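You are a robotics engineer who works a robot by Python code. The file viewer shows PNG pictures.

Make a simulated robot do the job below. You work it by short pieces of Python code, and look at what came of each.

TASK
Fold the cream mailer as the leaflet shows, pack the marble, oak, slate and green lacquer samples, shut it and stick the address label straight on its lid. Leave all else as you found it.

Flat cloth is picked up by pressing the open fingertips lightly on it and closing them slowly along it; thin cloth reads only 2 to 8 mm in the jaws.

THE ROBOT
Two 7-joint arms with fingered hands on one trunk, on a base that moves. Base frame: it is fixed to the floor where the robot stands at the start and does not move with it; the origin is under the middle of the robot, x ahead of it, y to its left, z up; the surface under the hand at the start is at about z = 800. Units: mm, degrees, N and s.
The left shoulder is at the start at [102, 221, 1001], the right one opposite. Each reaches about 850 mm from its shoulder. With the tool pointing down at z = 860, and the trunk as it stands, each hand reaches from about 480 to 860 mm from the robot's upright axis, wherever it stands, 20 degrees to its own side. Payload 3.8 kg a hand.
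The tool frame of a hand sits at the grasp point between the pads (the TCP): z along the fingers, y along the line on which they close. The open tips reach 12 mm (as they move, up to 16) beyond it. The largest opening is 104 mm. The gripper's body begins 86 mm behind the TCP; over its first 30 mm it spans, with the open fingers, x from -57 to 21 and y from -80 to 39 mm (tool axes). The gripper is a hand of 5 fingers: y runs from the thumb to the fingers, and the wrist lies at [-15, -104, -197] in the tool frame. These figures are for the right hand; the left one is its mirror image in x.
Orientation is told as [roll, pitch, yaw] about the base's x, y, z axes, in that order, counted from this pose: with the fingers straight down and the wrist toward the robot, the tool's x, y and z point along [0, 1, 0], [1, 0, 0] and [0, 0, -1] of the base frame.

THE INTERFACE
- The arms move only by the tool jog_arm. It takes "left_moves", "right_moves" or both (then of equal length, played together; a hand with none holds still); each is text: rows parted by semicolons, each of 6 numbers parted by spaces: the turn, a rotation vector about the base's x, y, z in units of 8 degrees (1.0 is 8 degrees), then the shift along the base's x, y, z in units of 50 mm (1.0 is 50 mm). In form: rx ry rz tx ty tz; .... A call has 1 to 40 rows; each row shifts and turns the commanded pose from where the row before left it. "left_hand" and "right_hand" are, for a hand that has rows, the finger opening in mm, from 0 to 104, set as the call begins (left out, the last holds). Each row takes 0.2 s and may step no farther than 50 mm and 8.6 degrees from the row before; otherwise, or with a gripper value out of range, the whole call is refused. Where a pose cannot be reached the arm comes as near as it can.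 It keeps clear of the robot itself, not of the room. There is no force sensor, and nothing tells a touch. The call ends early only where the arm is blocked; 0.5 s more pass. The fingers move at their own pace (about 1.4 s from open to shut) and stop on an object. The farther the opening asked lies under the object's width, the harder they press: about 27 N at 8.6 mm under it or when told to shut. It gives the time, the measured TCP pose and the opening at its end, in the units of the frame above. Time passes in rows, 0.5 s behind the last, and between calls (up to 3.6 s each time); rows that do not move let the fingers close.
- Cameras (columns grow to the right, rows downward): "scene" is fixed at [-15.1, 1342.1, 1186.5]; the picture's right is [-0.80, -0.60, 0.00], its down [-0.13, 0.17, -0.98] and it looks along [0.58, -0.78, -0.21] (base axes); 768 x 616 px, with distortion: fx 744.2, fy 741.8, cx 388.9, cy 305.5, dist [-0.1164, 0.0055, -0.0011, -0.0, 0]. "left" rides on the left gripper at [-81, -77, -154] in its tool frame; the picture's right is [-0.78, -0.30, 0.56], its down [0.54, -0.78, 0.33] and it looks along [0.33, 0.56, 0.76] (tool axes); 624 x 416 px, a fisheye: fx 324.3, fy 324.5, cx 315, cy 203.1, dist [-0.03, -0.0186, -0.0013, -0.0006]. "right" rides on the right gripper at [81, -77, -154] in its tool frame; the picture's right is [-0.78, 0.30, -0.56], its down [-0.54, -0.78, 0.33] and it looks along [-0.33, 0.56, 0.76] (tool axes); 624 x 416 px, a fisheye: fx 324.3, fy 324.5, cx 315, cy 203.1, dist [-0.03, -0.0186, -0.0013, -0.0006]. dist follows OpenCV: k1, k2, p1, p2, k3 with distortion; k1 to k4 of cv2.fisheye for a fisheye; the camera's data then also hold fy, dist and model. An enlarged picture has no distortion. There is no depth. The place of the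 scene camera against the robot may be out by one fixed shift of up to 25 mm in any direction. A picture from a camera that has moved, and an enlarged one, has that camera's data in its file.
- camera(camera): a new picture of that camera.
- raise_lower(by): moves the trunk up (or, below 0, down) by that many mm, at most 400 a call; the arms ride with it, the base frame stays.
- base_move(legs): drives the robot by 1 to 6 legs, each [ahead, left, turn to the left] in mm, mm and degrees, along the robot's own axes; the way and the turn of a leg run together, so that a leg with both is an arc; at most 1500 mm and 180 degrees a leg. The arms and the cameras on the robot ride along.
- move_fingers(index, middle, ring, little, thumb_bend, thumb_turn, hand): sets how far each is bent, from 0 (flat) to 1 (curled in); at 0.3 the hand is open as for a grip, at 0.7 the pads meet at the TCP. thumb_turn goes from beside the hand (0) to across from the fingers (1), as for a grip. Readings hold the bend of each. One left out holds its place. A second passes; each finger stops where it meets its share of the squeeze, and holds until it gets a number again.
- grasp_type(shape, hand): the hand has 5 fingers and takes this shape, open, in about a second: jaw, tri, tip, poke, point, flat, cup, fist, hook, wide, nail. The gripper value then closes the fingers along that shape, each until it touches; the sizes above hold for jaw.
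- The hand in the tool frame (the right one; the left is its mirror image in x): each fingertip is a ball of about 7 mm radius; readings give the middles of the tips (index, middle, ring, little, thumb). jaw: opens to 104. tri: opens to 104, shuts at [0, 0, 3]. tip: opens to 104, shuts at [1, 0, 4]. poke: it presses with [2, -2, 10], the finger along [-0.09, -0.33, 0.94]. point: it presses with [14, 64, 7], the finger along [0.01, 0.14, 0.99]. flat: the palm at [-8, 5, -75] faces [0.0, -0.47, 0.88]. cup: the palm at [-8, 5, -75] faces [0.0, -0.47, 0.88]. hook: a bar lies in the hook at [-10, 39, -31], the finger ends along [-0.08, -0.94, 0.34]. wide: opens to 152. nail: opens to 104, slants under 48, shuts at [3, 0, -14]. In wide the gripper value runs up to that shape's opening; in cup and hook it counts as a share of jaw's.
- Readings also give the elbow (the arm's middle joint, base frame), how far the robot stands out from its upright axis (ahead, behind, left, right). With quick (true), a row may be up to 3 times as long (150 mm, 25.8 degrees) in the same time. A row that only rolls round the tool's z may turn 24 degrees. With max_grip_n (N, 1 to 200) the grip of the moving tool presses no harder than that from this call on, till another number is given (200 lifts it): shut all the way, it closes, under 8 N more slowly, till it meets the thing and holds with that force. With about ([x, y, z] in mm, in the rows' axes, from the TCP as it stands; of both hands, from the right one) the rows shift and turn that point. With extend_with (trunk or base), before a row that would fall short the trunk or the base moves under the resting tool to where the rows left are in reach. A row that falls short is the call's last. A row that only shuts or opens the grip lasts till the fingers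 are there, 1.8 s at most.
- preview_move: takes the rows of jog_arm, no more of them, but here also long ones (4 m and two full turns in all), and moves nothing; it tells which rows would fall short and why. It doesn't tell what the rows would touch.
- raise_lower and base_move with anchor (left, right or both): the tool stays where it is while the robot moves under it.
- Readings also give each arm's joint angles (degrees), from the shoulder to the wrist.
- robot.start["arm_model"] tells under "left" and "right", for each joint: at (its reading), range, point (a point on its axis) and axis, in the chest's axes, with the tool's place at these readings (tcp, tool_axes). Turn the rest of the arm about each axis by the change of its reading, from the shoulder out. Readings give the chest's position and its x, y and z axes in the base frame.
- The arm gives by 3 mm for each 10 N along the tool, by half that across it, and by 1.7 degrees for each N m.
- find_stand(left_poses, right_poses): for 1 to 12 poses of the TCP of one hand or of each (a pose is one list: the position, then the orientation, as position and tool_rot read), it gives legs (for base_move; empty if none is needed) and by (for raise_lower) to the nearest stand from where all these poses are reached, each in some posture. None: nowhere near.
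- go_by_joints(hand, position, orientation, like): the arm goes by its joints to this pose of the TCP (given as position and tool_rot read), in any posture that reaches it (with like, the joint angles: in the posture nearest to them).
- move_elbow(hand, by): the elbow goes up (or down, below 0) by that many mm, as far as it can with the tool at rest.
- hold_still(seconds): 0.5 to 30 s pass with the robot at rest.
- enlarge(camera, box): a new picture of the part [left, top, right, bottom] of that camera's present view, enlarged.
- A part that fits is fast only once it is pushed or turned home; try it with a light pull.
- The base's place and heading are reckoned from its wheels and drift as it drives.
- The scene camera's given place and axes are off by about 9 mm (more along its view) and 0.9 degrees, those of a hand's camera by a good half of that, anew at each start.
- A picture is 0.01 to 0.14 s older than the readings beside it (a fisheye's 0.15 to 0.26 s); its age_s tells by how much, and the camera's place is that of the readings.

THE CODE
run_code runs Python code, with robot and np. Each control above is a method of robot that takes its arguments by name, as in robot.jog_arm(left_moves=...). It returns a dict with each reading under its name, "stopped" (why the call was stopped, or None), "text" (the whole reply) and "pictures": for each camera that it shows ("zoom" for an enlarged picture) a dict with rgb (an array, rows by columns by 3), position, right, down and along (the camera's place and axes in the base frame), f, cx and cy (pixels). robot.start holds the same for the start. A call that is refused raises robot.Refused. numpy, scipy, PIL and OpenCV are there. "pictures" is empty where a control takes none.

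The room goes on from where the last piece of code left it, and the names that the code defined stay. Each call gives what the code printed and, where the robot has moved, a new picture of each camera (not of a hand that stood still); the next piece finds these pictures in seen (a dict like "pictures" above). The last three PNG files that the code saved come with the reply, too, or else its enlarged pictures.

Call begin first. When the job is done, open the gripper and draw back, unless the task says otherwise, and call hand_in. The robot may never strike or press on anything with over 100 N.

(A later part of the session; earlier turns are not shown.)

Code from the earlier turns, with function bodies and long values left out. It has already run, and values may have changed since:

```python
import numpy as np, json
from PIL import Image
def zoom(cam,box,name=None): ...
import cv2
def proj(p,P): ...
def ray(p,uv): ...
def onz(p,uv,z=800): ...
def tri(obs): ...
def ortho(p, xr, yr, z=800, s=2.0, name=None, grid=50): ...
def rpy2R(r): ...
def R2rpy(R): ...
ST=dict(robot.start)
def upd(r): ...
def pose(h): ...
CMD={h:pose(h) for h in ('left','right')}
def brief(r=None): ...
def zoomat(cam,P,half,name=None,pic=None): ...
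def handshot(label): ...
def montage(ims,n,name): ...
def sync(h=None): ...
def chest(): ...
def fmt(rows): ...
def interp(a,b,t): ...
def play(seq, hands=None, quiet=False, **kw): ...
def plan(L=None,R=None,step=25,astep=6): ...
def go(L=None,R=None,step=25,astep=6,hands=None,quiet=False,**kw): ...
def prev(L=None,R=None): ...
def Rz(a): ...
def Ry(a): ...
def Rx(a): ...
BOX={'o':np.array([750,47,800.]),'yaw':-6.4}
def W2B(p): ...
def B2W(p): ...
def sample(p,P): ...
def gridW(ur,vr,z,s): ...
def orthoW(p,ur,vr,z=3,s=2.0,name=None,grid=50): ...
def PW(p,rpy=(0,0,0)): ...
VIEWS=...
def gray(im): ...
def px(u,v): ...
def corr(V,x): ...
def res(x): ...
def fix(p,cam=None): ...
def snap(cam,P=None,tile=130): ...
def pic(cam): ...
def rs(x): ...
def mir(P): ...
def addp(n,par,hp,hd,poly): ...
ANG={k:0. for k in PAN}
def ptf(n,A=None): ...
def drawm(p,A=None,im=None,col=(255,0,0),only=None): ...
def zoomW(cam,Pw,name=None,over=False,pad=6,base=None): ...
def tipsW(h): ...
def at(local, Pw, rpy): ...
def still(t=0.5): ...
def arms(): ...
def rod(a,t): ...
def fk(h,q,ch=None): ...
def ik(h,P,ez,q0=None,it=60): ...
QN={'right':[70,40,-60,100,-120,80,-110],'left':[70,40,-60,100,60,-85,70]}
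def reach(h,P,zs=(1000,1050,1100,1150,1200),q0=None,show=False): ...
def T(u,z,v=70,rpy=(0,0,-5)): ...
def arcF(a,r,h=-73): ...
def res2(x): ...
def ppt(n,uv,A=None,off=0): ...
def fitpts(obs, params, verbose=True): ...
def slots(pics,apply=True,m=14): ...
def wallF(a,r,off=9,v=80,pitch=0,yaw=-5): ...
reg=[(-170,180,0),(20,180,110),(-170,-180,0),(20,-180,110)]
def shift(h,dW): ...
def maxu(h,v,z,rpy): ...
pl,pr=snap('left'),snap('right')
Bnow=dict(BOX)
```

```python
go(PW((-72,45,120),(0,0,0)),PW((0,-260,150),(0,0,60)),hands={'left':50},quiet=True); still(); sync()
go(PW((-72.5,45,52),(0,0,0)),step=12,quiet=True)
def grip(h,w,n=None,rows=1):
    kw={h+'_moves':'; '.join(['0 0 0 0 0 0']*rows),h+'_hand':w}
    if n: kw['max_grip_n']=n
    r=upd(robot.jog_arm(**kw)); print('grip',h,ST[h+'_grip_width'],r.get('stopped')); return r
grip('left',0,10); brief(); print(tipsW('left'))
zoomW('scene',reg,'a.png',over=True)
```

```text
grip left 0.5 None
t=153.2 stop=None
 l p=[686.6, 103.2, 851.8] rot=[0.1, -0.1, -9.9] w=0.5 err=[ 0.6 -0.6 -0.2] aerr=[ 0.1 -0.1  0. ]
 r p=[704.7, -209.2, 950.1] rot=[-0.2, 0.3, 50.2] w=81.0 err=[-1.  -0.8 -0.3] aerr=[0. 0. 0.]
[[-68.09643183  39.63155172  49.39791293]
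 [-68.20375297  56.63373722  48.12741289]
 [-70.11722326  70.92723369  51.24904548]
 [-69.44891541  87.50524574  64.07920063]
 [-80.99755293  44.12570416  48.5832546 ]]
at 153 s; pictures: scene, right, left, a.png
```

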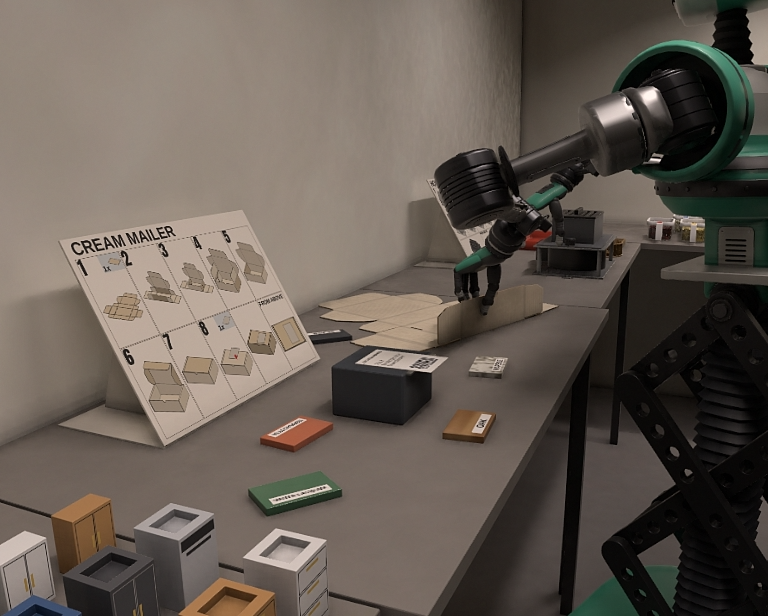

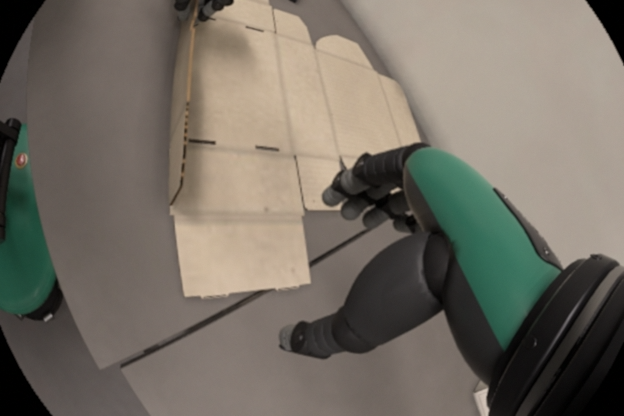

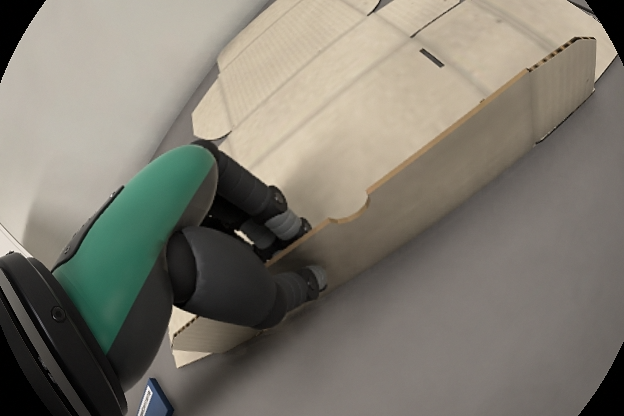

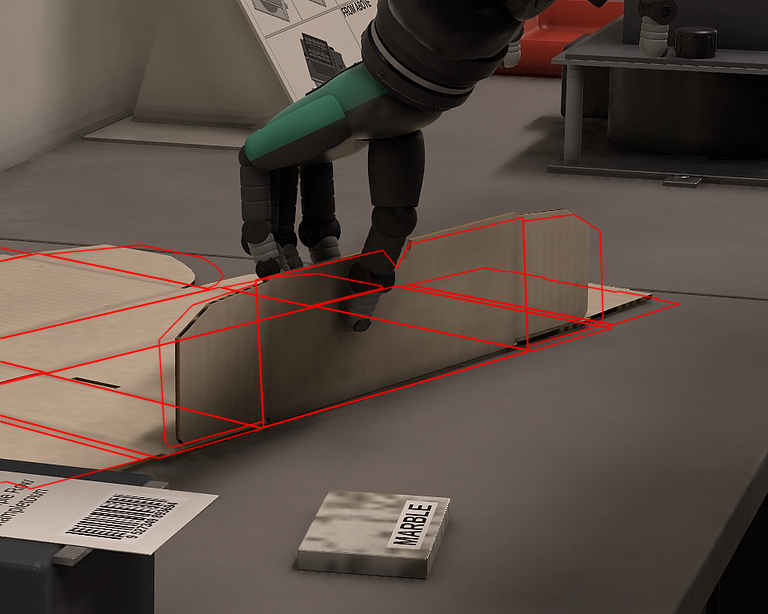

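```python
pl,pr=snap('left'),snap('right'); slots([pl,pr],m=24); print(BOX)
def carry(h,o,yaw,dz=0,step=6,astep=1.2):
    p,R=CMD[h]; loc=B2W(p); dy=yaw-BOX['yaw']
    BOX.update(o=np.array([o[0],o[1],800.]),yaw=yaw)
    P=(W2B(loc+[0,0,dz]),Rz(dy)@R)
    return go(**{h[0].upper():P},step=step,astep=astep)
o=BOX['o'][:2].copy()
carry('left',o+[-25,-8],BOX['yaw']-3,dz=2)
carry('left',(635,0),-31)
pl,pr=snap('left'),snap('right'); slots([pl,pr],m=24); print(BOX)
Image.fromarray(np.hstack([drawm(pl),drawm(pr)])).save('b.png')
```

```text
left (41, -107) 10.7 6.5 c=0.91
right (41, 107) -4.0 4.2 c=0.90
right (41, -107) 8.7 5.2 c=0.92
shift [2.91 2.57 3.68]
{'o': array([752.95284674,  48.98898878, 800.        ]), 'yaw': np.float64(-6.250421628097948)}
t=154.3 stop=None
 l p=[663.9, 99.5, 853.9] rot=[0.2, 0.1, -13.1] w=0.0 err=[-0.1  0.3 -0.1] aerr=[ 0.2  0.1 -0.2]
 r p=[704.8, -209.3, 950.4] rot=[-0.2, 0.3, 50.2] w=81.0 err=[-0.9 -0.9  0. ] aerr=[0. 0. 0.]
t=158.4 stop=None
 l p=[598.2, 77.0, 854.0] rot=[0.0, 0.0, -34.4] w=0.0 err=[ 1.1 -0.8  0. ] aerr=[-0.   0.   0.3]
 r p=[704.9, -209.2, 950.4] rot=[-0.2, 0.3, 50.2] w=81.0 err=[-0.8 -0.8  0. ] aerr=[0. 0. 0.]
too few slots
{'o': array([635.,   0., 800.]), 'yaw': -31}
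at 158 s; pictures: scene, left, b.png
```

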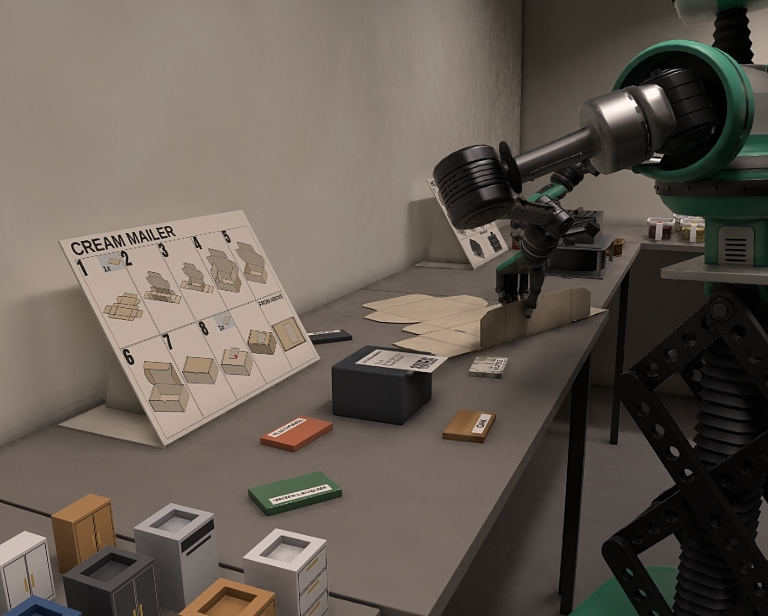

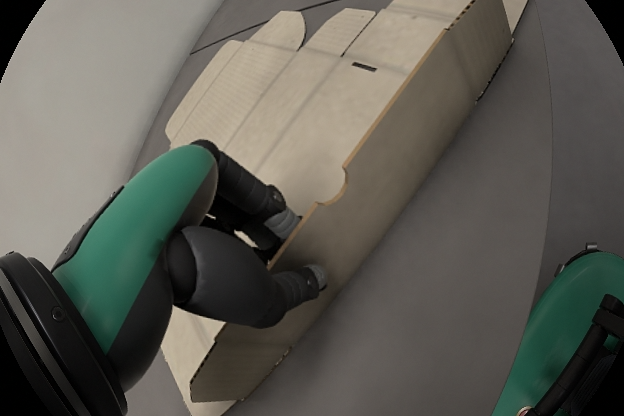

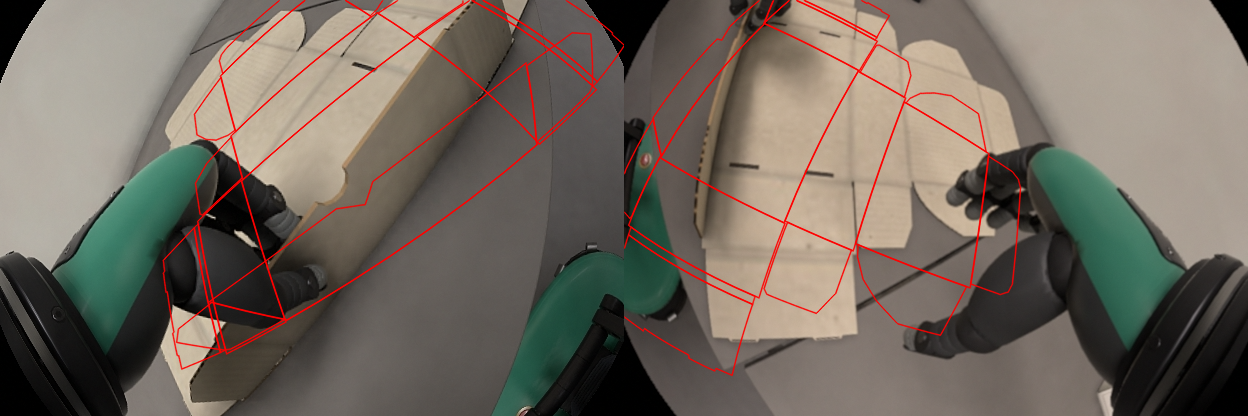

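```python
def findbox(p,rng=60,yr=25):
    s=1.5; g=sample(p,W2B(gridW((-140,140),(-190,190),3,s))).astype(np.float32).mean(2)
    d=cv2.GaussianBlur(g,(0,0),7)-cv2.GaussianBlur(g,(0,0),1.5); d=np.clip(d,-10,40)
    best=(-1e9,)
    pts=np.array([(u+du,v) for u in(41,-41) for v in(107,-107) for du in(-13,-6,0,6,13)],float)
    neg=np.array([(u+du,v) for u in(41,-41) for v in(107,-107) for du in(-22,22)],float)
    U,V=np.meshgrid(np.arange(-rng,rng+1.),np.arange(-rng,rng+1.),indexing='ij')
    for yw in np.arange(-yr,yr+.1,0.7):
        sc_=0
        for P,w in ((pts,1),(neg,-1.5)):
            for a,b in P@Rz(yw)[:2,:2].T:
                sc_=sc_+w*cv2.remap(d,((190-(b+V))*s-.5).astype(np.float32),((140-(a+U))*s-.5).astype(np.float32),cv2.INTER_LINEAR)
        i=np.unravel_index(sc_.argmax(),sc_.shape)
        if sc_[i]>best[0]: best=(sc_[i],U[i],V[i],yw)
    print('found',np.round(best,1)); BOX.update(o=W2B([best[1],best[2],0]),yaw=BOX['yaw']+best[3])
findbox(pr); slots([pl,pr]); print(BOX)
Image.fromarray(np.hstack([drawm(pl),drawm(pr)])).save('b.png')
zoomW('scene',[(-160,330,0),(100,330,0),(-160,50,80)],'a.png',True)
for p in ([605,268,800],[570,350,800],[552,247,800],[680,365,800],[735,388,800]): print(np.round(B2W(p)))
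```

```text
found [778.3  14.   35.   21.2]
left (41, -107) -4.3 -2.8 c=0.96
right (41, 107) -0.3 0.2 c=0.95
right (41, -107) 0.3 -0.2 c=0.97
right (-41, -107) 0.7 0.2 c=0.76
shift [-0.65 -0.57 -0.28]
{'o': array([664.28528911,  22.34306412, 800.        ]), 'yaw': np.float64(-10.080569617268067)}
[-101.  231.    0.]
[-150.  306.    0.]
[-150.  202.    0.]
[-45. 340.   0.]
[  6. 372.   0.]
at 158 s; pictures: b.png, a.png
```

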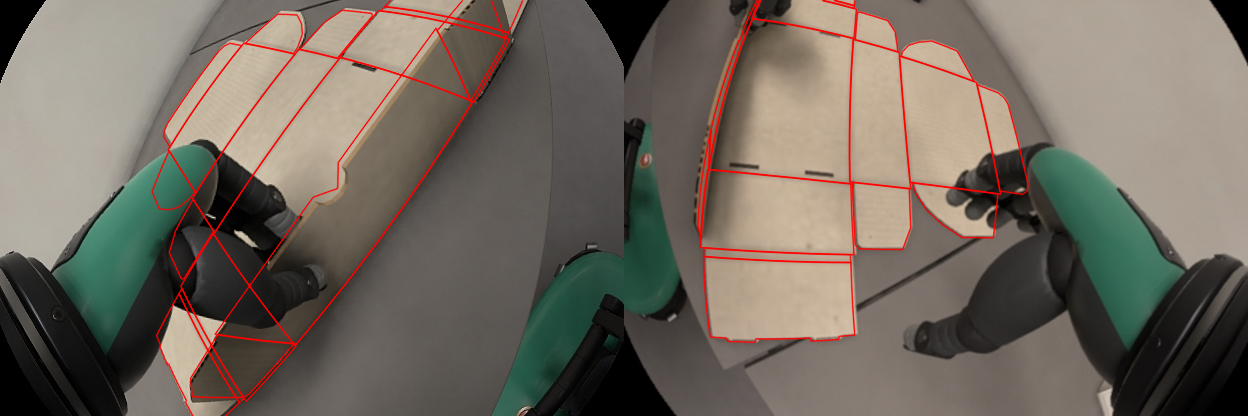

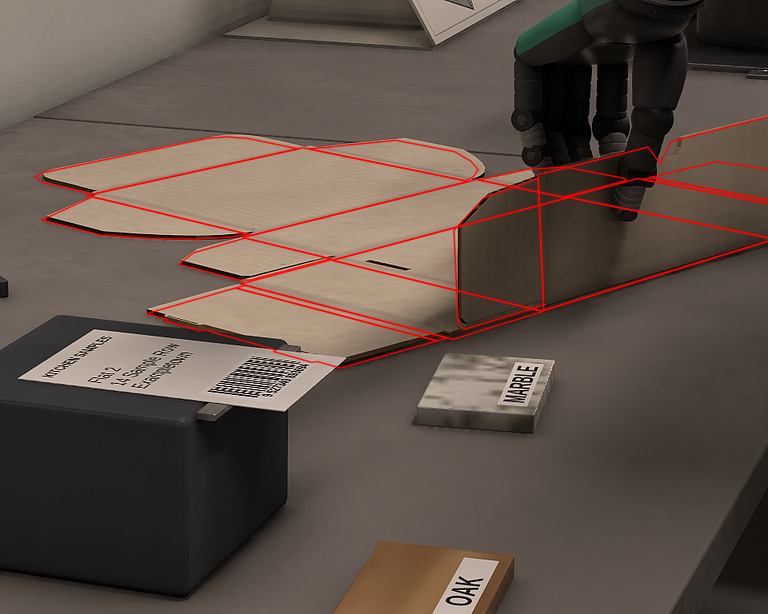

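```python
go(R=[PW((35,-155,60),(0,0,85)),PW((35,-155,20),(0,0,85))],hands={'right':60},quiet=True); still(); sync('right')
go(R=PW((35,-155,13),(0,0,85)),step=3); print(tipsW('right'))
def carry2(o,yaw,rot=('right',),hs=('left','right'),step=6,astep=1.2):
    loc={h:B2W(CMD[h][0]) for h in hs}; o0=BOX['o'].copy(); y0=BOX['yaw']; o1=np.array([o[0],o[1],800.])
    n=int(max(np.linalg.norm(o1-o0)/step,abs(yaw-y0)/astep))+1; seq={h:[] for h in hs}
    for k in range(1,n+1):
        BOX.update(o=o0+(o1-o0)*k/n,yaw=y0+(yaw-y0)*k/n)
        for h in hs: seq[h].append((W2B(loc[h]),(Rz(BOX['yaw']-y0) if h in rot else np.eye(3))@CMD[h][1]))
    return play(seq)
carry2((637,0),-31)
pl,pr=snap('left'),snap('right'); findbox(pr); slots([pl,pr]); print(BOX)
Image.fromarray(np.hstack([drawm(pl),drawm(pr)])).save('b.png')
```

```text
t=161.6 stop=None
 l p=[597.7, 76.7, 854.5] rot=[0.0, -0.1, -34.4] w=0.0 err=[ 0.6 -1.1  0.5] aerr=[-0.1 -0.1  0.3]
 r p=[671.2, -135.9, 815.2] rot=[-0.2, -0.1, 74.8] w=61.0 err=[-0.4  0.5  2.2] aerr=[ 0.  -0.2 -0.1]
[[  31.01510586 -117.52272159   10.74017689]
 [  49.2880449  -119.762299     10.80335759]
 [  64.55228922 -118.42698244   15.36074446]
 [  80.26762186 -118.45200636   28.31789282]
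 [  31.18004918 -191.83608372   11.93474909]]
t=165.6 stop=None
 l p=[594.6, 77.6, 854.4] rot=[0.0, 0.0, -34.3] w=0.0 err=[0.5 1.8 0.4] aerr=[-0.   0.   0.4]
 r p=[588.7, -150.3, 814.5] rot=[-0.1, -0.2, 54.1] w=59.3 err=[1.5 0.6 1.5] aerr=[ 0.1 -0.2  0.1]
found [334.   -1.   33.   13.5]
left (41, -107) 10.0 -6.5 c=0.88
right (41, 107) 1.0 0.8 c=0.88
shift [ 5.53 -4.5   2.33]
{'o': array([657.06405646,  22.84715899, 800.        ]), 'yaw': np.float64(-15.17228682928014)}
at 166 s; pictures: scene, right, left, b.png
```

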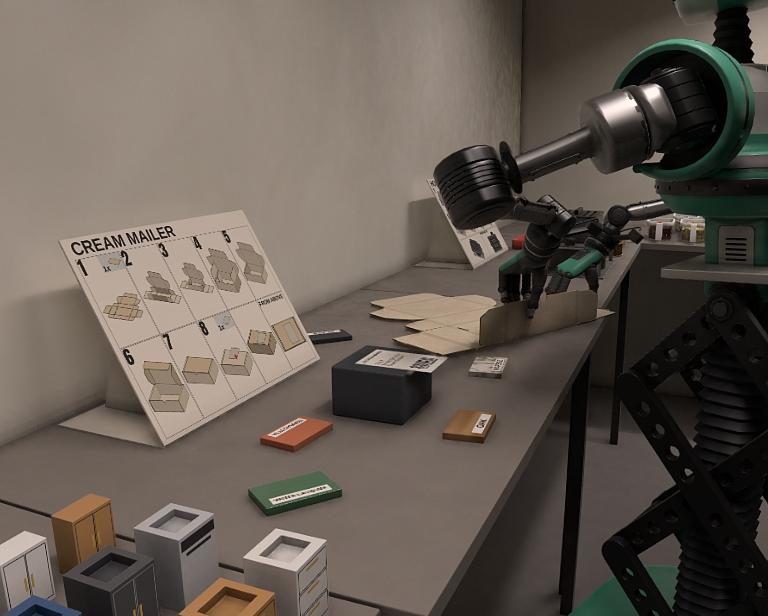

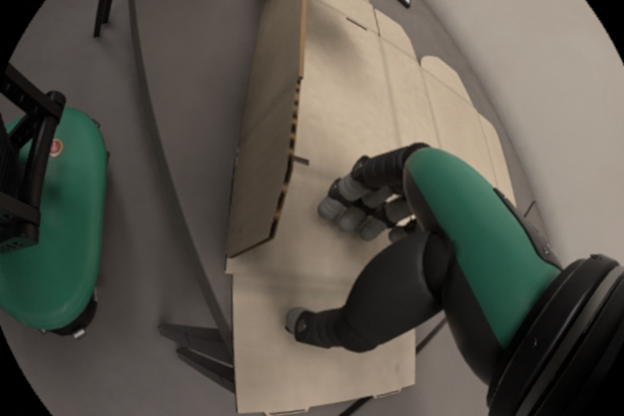

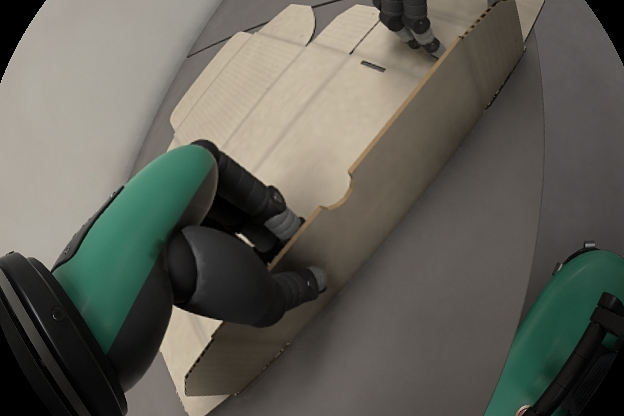

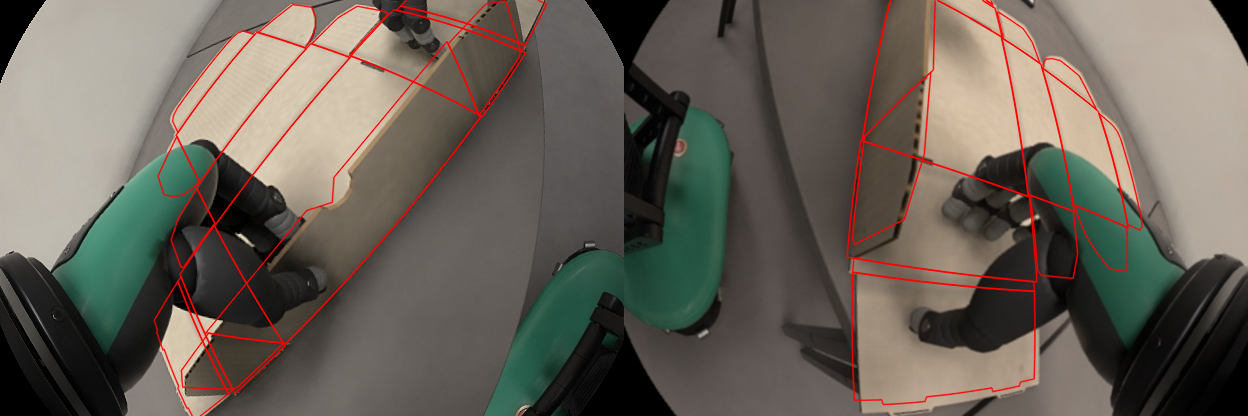

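```python
go(R=shift('right',(0,0,30)),step=10,quiet=True); sync('right')
go(R=PW((130,-290,120),(0,0,70)),quiet=True); still(); sync('right')
pl,pr=snap('left'),snap('right'); slots([pl,pr]); print(BOX)
zoomW('right',[(80,-120,0),(310,-120,0),(310,-230,0),(80,-280,0)],'a.png')
zoomW('scene',[(150,-120,0),(310,-120,0),(310,-230,0),(150,-200,0)],'b.png')
Image.fromarray(np.hstack([drawm(pl),drawm(pr)])).save('c.png')
```

```text
left (41, -107) -2.7 -8.2 c=0.97
right (41, -107) -4.0 -6.8 c=0.97
right (-41, -107) -4.7 -5.5 c=0.81
shift [-1.21 -6.54 -1.37]
{'o': array([654.18426041,  16.85529979, 800.        ]), 'yaw': np.float64(-16.5446496669309)}
at 169 s; pictures: scene, right, a.png, b.png, c.png
```

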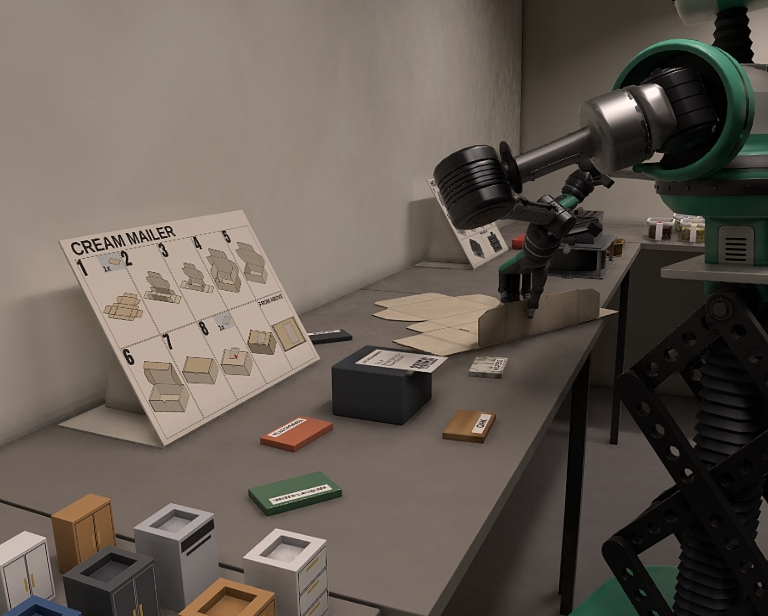

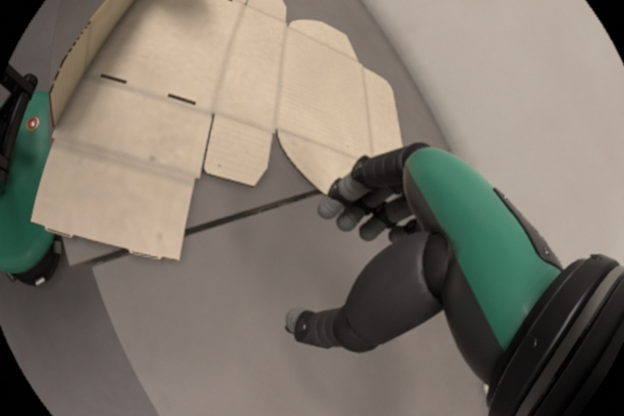

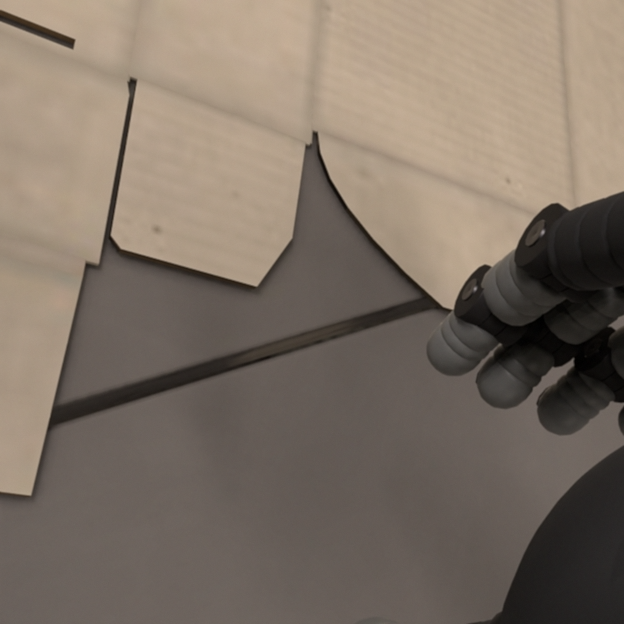

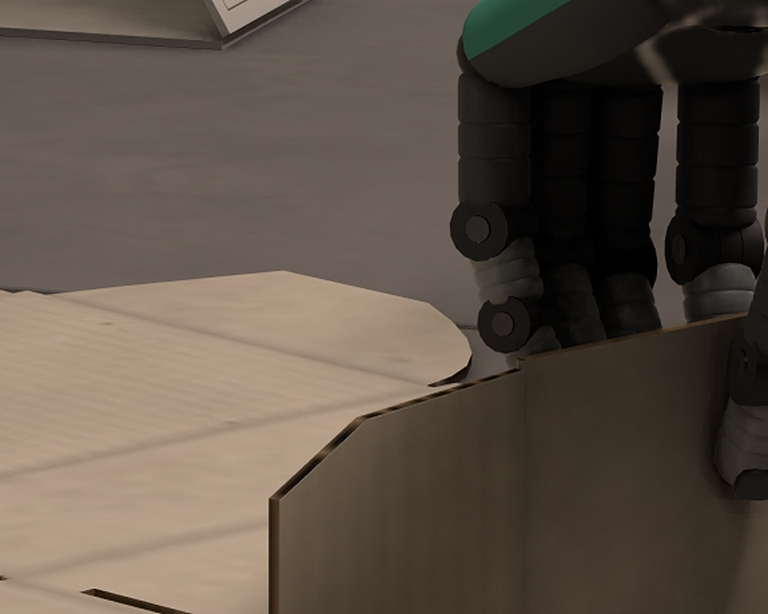

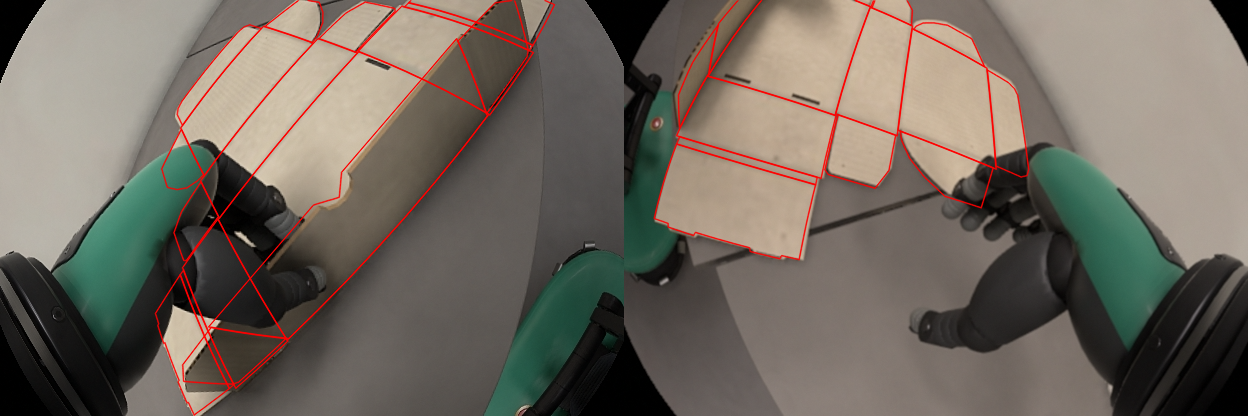

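```python
upd(robot.grasp_type(shape='poke',hand='right')); still(1); sync('right'); ix=np.array(ST['right_fingertips'][0]); print(ST['right_fingertips'])
go(R=[at(ix,(-45,-95,120),(0,0,75)),at(ix,(-50,-95,58),(0,0,75)),at(ix,(-66,-95,58),(0,0,75))],step=15)
carry2((637,0),-31)
pl,pr=snap('left'),snap('right'); findbox(pr); slots([pl,pr]); print(BOX)
Image.fromarray(np.hstack([drawm(pl),drawm(pr)])).save('b.png')
```

```text
[[1.8, -1.3, 3.4], [-8.8, -3.8, -46.2], [-24.8, -7.3, -55.2], [-36.8, -8.4, -61.1], [5.9, -2.8, -41.4]]
t=177.1 stop=None
 l p=[594.6, 77.4, 854.5] rot=[-0.1, 0.0, -34.5] w=0.0 err=[0.5 1.6 0.5] aerr=[-0.1  0.1  0.2]
 r p=[563.7, -54.1, 861.9] rot=[0.0, 0.0, 58.6] w=0.1 err=[-2.4  1.2  0.5] aerr=[0.  0.  0.1]
t=180.2 stop=None
 l p=[594.0, 71.6, 853.9] rot=[0.2, 0.2, -34.6] w=0.0 err=[ 0.5 -0.5 -0.1] aerr=[0.3 0.1 0.1]
 r p=[531.7, -47.1, 860.9] rot=[0.4, -0.2, 44.3] w=0.1 err=[-2.   0.7 -0.5] aerr=[0.4 0.1 0.3]
found [261.9   1.  -28.  -15.9]
too few slots
{'o': array([623.4361012 , -24.51572249, 800.        ]), 'yaw': np.float64(-46.900000000000006)}
at 180 s; pictures: scene, right, left, b.png
```

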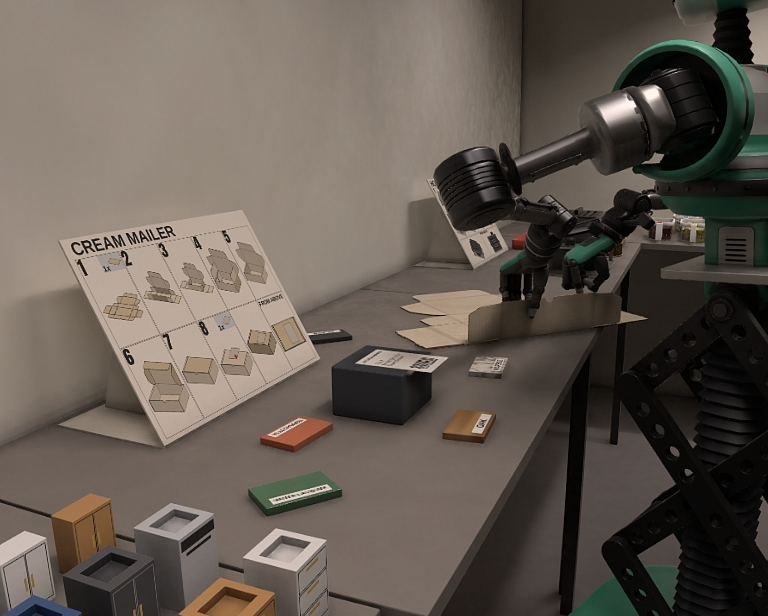

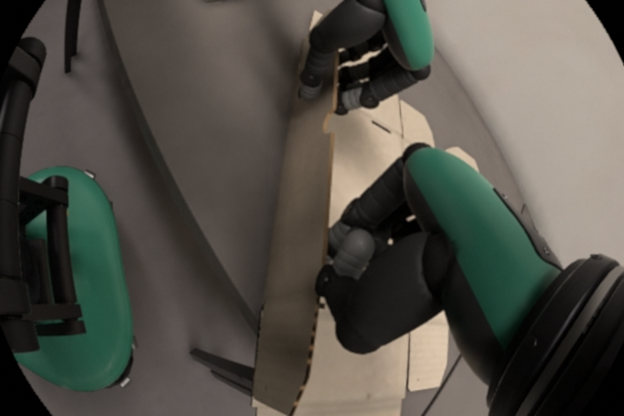

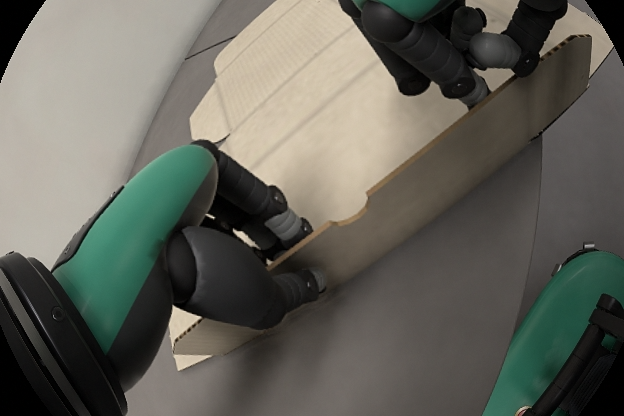

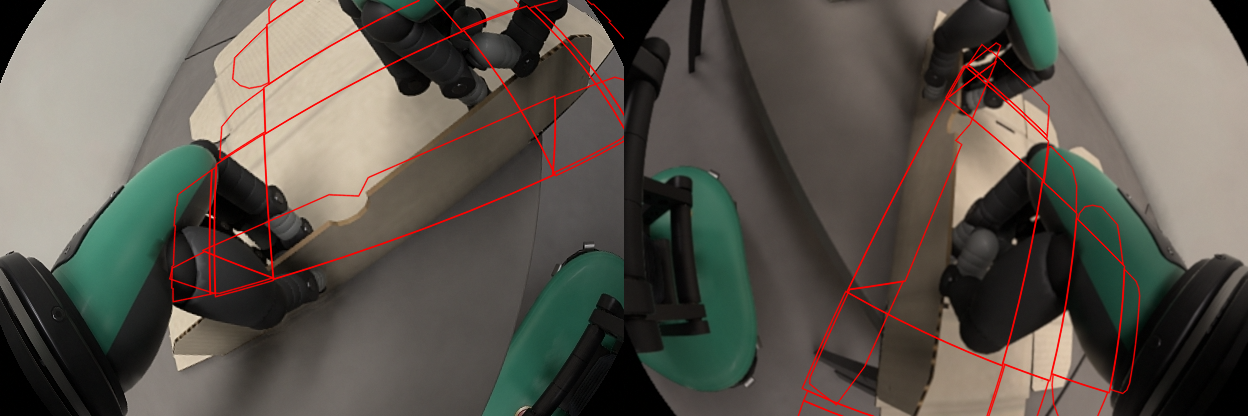

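```python
BOX.update(o=np.array([637,0,800.]),yaw=-31)
go(R=[shift('right',(10,0,0)),shift('right',(12,0,70))],step=12,quiet=True)
grip('left',50,200)
go(shift('left',(0,0,60)),quiet=True); sync()
go(PW((0,80,130),(0,0,-50)),PW((130,-260,120),(0,0,80)),hands={'left':80},quiet=True)
upd(robot.grasp_type(shape='nail',hand='right')); grip('right',40); upd(robot.move_fingers(hand='right',index=0.92)); still(1); sync()
pl,pr=snap('left'),snap('right'); findbox(pl,25,10); slots([pl,pr]); print(BOX); print(ST['right_fingertips']); arms()
Image.fromarray(np.hstack([drawm(pl),drawm(pr)])).save('b.png')
```

```text
grip left 49.0 None
grip right 40.1 None
found [847.6   0.   -3.    1.2]
left (41, 107) -0.7 -0.5 c=0.94
left (-41, 107) 0.0 -0.2 c=0.81
left (41, -107) -2.0 -0.5 c=0.94
left (-41, -107) -1.0 0.2 c=0.86
right (41, 107) 0.3 0.5 c=0.89
right (41, -107) -1.3 -1.2 c=0.95
right (-41, -107) -1.0 -0.8 c=0.84
shift [-0.73 -0.33 -0.3 ]
{'o': array([634.65879019,  -2.49236422, 800.        ]), 'yaw': np.float64(-30.097211020573344)}
[[5.0, -14.3, -42.6], [-8.7, -3.2, -47.2], [-24.8, -7.3, -55.2], [-36.8, -8.1, -61.7], [0.7, -28.0, -14.9]]
left elbow [520.3, 455.6, 1176.2] q [81.3, 42.0, -90.9, 101.1, 90.7, -47.4, -19.8]
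right elbow [237.3, -418.1, 1178.5] q [27.8, 81.1, -36.2, 103.6, 105.5, -52.4, -47.4]
at 193 s; pictures: scene, right, left, b.png
```

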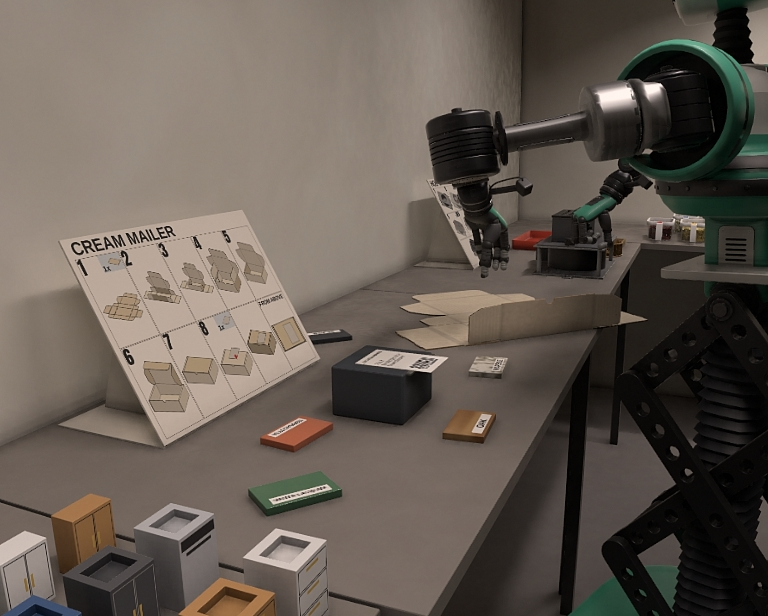

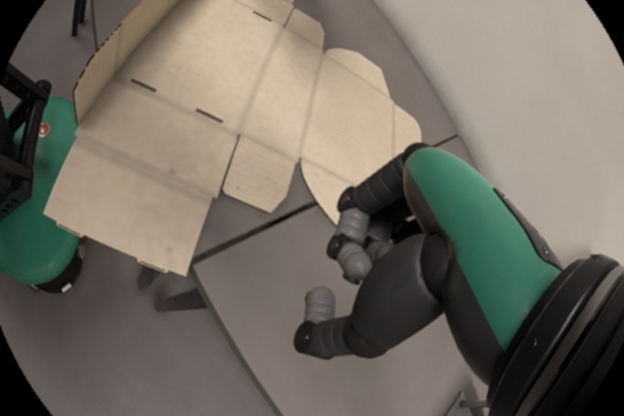

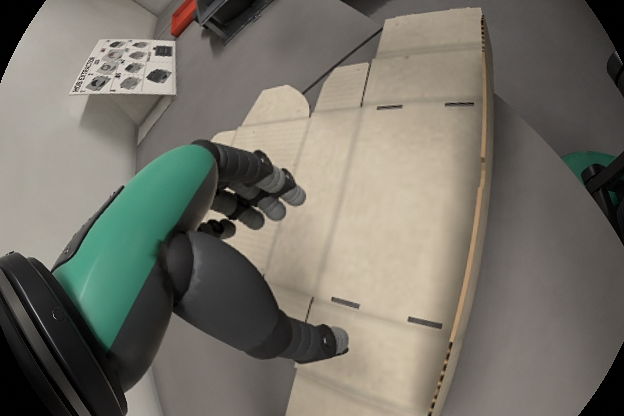

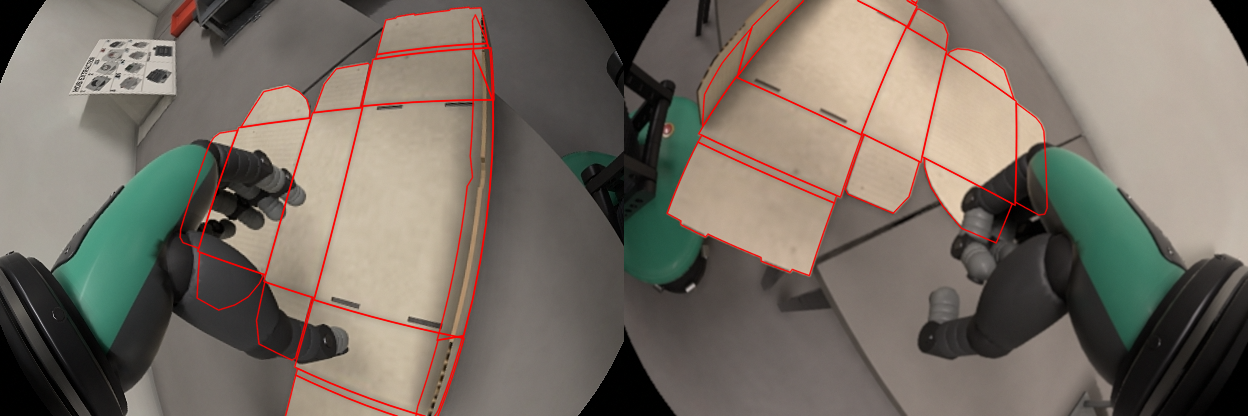

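```python
ANG['F']=89
grip('right',30); upd(robot.move_fingers(hand='right',index=0.92)); still(1); thR=np.array(ST['right_fingertips'][4]); print(thR)
L=[PW((140,0,70),(0,0,0)),PW((140,0,22),(0,0,0))]
Rr=[at(thR,(238,-184,70),(0,0,72)),at(thR,(238,-184,20),(0,0,72))]
t=prev(L,Rr)
if 'every row' in t:
    go(L,Rr); still(); sync(); arms()
    go(PW((140,0,8),(0,0,0)),at(thR,(238,-184,7.5),(0,0,72)),step=3)
    print(tipsW('left'),tipsW('right')[4])
    pl,pr=snap('left'),snap('right')
    zoomW('right',[(200,-200,0),(280,-140,10)],'a.png',over=True)
```

```text
grip right 29.9 None
[  1.3 -22.5 -15.1]
PREV 5 every row is in reach
left fingertips at the last pose, as now bent (base frame): [[794.0, -101.0, 818.0], [802.0, -86.0, 817.0], [811.0, -73.0, 821.0], [816.0, -58.0, 834.0], [715.0, -48.0, 818.0]]
right fingertips at the last pose, as now bent (base frame): [[753.0, -273.0, 848.0], [771.0, -276.0, 852.0], [779.0, -290.0, 860.0], [786.0, -300.0, 867.0], [749.0, -281.0, 820.0]]
t=198.7 stop=None
 l p=[756.9, -72.3, 821.7] rot=[0.2, 0.0, -30.3] w=80.1 err=[ 1.1  0.4 -0.3] aerr=[ 0.2 -0.1 -0.2]
 r p=[767.2, -265.7, 805.0] rot=[0.2, -0.1, 42.0] w=14.2 err=[1.3 1.3 0.1] aerr=[0.2 0.1 0.1]
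left elbow [540.8, 278.4, 1116.9] q [72.7, 5.4, -96.4, 65.8, 42.6, -48.8, 55.6]
right elbow [379.9, -320.4, 1068.2] q [47.5, 40.6, -44.7, 57.8, 85.7, -55.6, -53.7]
t=201.3 stop=None
 l p=[756.8, -72.9, 814.1] rot=[-0.2, -0.8, -30.0] w=79.6 err=[ 1.  -0.2  6.1] aerr=[-0.6 -0.6  0.1]
 r p=[766.1, -267.4, 793.0] rot=[0.1, 0.0, 42.0] w=14.0 err=[ 0.2 -0.4  0.6] aerr=[0.1 0.1 0.1]
[[188.2487528   -5.50048367  10.2800738 ]
 [187.20604539  12.00115645  11.20492761]
 [188.94359998  26.91345992  13.87777426]
 [186.12744745  42.15643315  27.48700099]
 [ 92.92774805   0.94264578  10.32629697]] [ 238.43408638 -184.29705715    8.10224593]
at 201 s; pictures: scene, right, left, a.png
```

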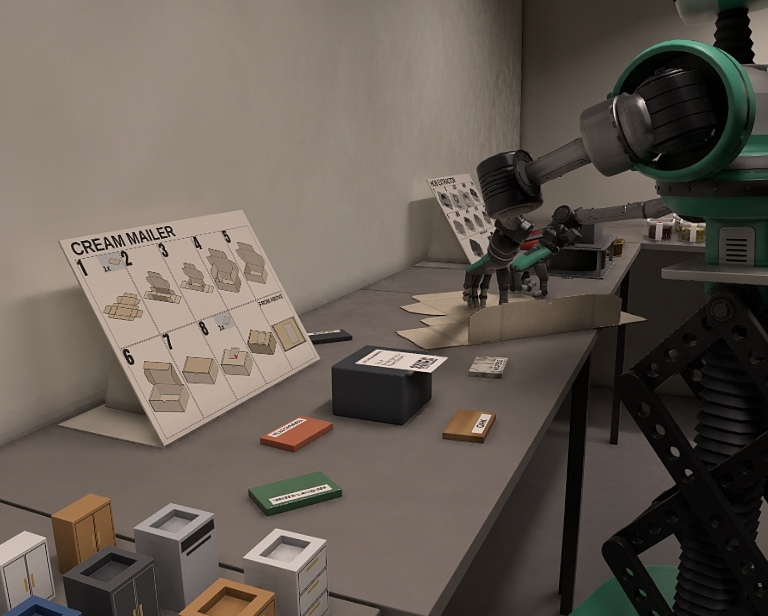

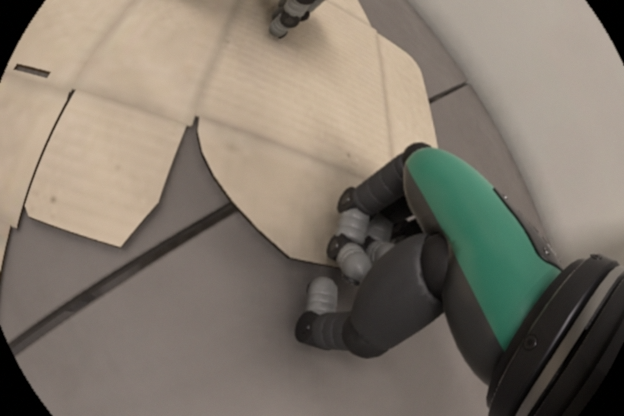

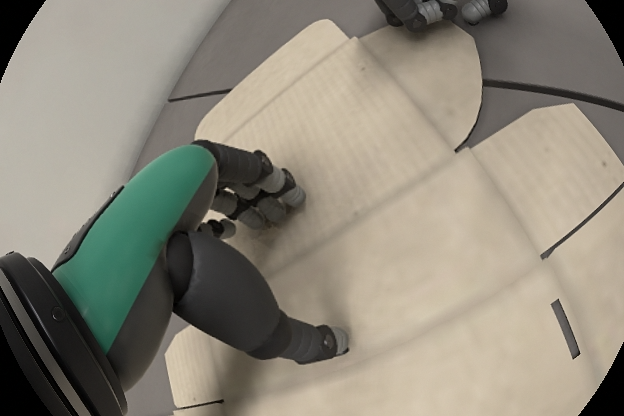

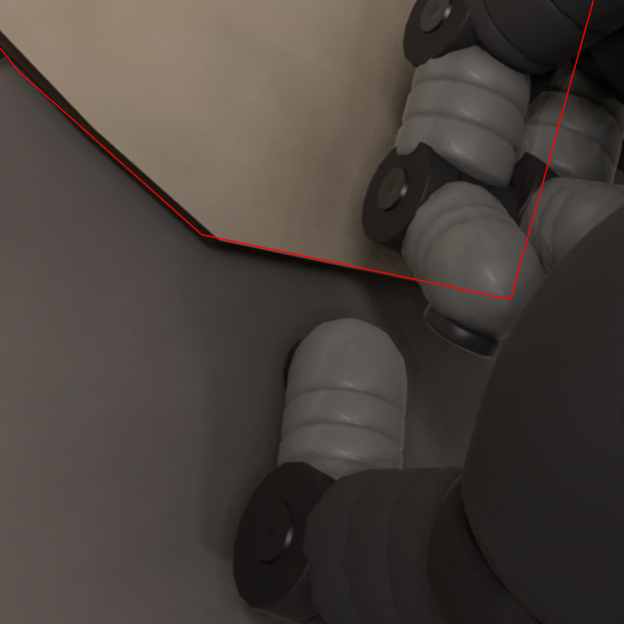

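```python
def TR(u,v,z,yaw=72): return at(thR,(u,v,z),(0,0,yaw))
go(R=[TR(238,-171,7.3)],step=3,quiet=True); print(np.round(tipsW('right')[4],1),ST['right_fingertips'][4])
go(R=[TR(238,-170.5,14),TR(238,-169.5,21),TR(238,-167,28)],step=4,quiet=True); print(np.round(tipsW('right')[4],1),ST['right_fingertips'][4])
zoomW('right',[(200,-200,0),(280,-140,10)],'a.png',over=True)
zoomW('left',[(160,-200,0),(290,-100,30)],'b.png',over=True)
```

```text
[ 237.1 -174.2    7.3] [1.3, -22.5, -15.1]
[ 238.1 -171.    25.9] [1.6, -23.6, -14.1]
at 204 s; pictures: scene, right, left, a.png, b.png
```

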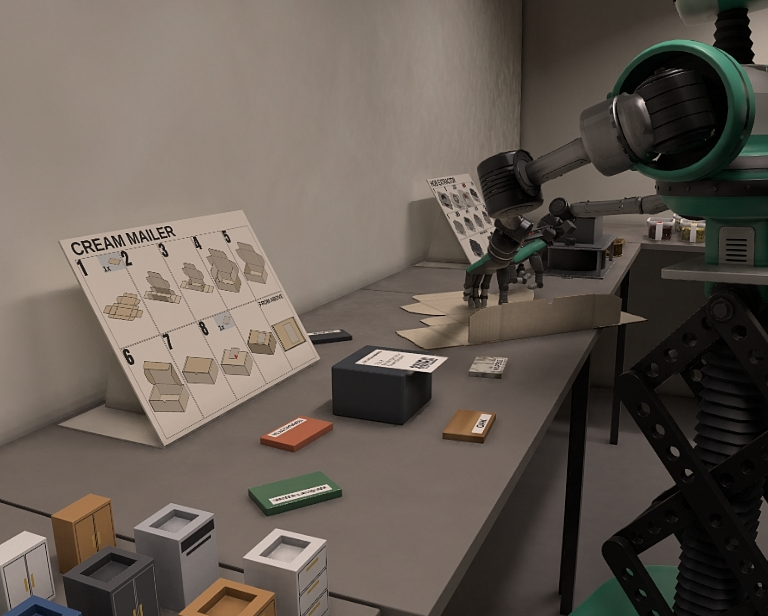

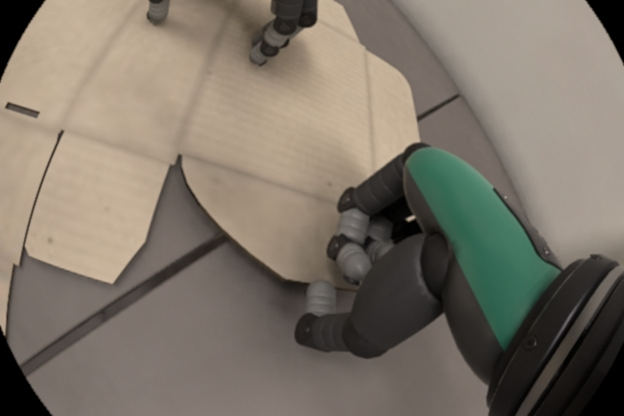

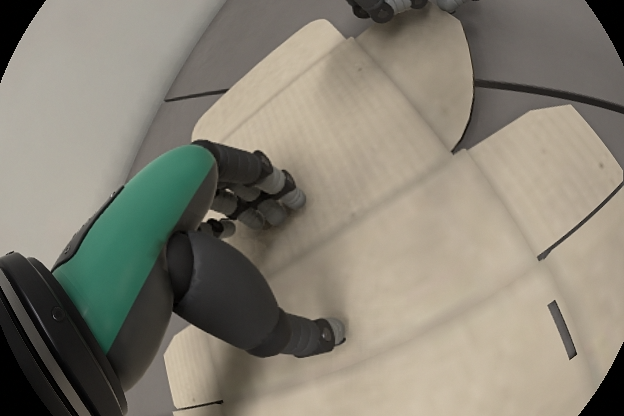

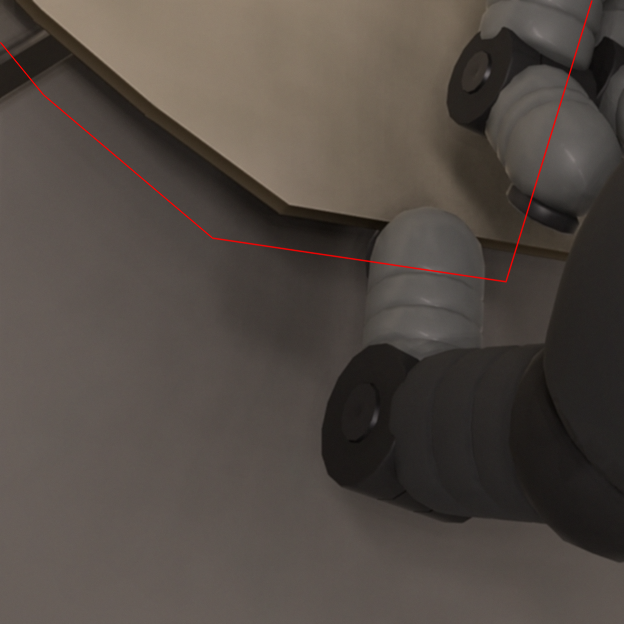

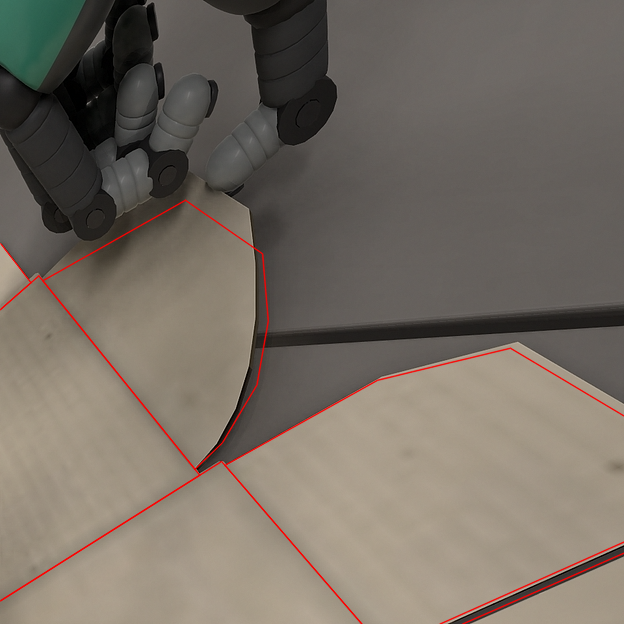

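```python
def arcW(a,r): return TR(238,-103-r*np.cos(np.radians(a)),2+r*np.sin(np.radians(a)))
go(R=[arcW(a,r) for a,r in ((28,69),(35,68.5),(42,68),(49,68))],step=4,quiet=True); print(np.round(tipsW('right')[4],1))
zoomW('left',[(160,-200,0),(290,-100,30)],'a.png',over=True)
go(R=[arcW(45,86),TR(238,-185,30),TR(238,-185,9)],step=8,quiet=True)
ANG['wR']=12
zoomW('left',[(160,-200,0),(290,-100,30)],'b.png',over=True)
zoomW('right',[(180,-200,0),(280,-120,10)],'c.png',over=True)
```

```text
[ 239.1 -153.    52.6]
at 210 s; pictures: scene, right, left, a.png, b.png, c.png
```

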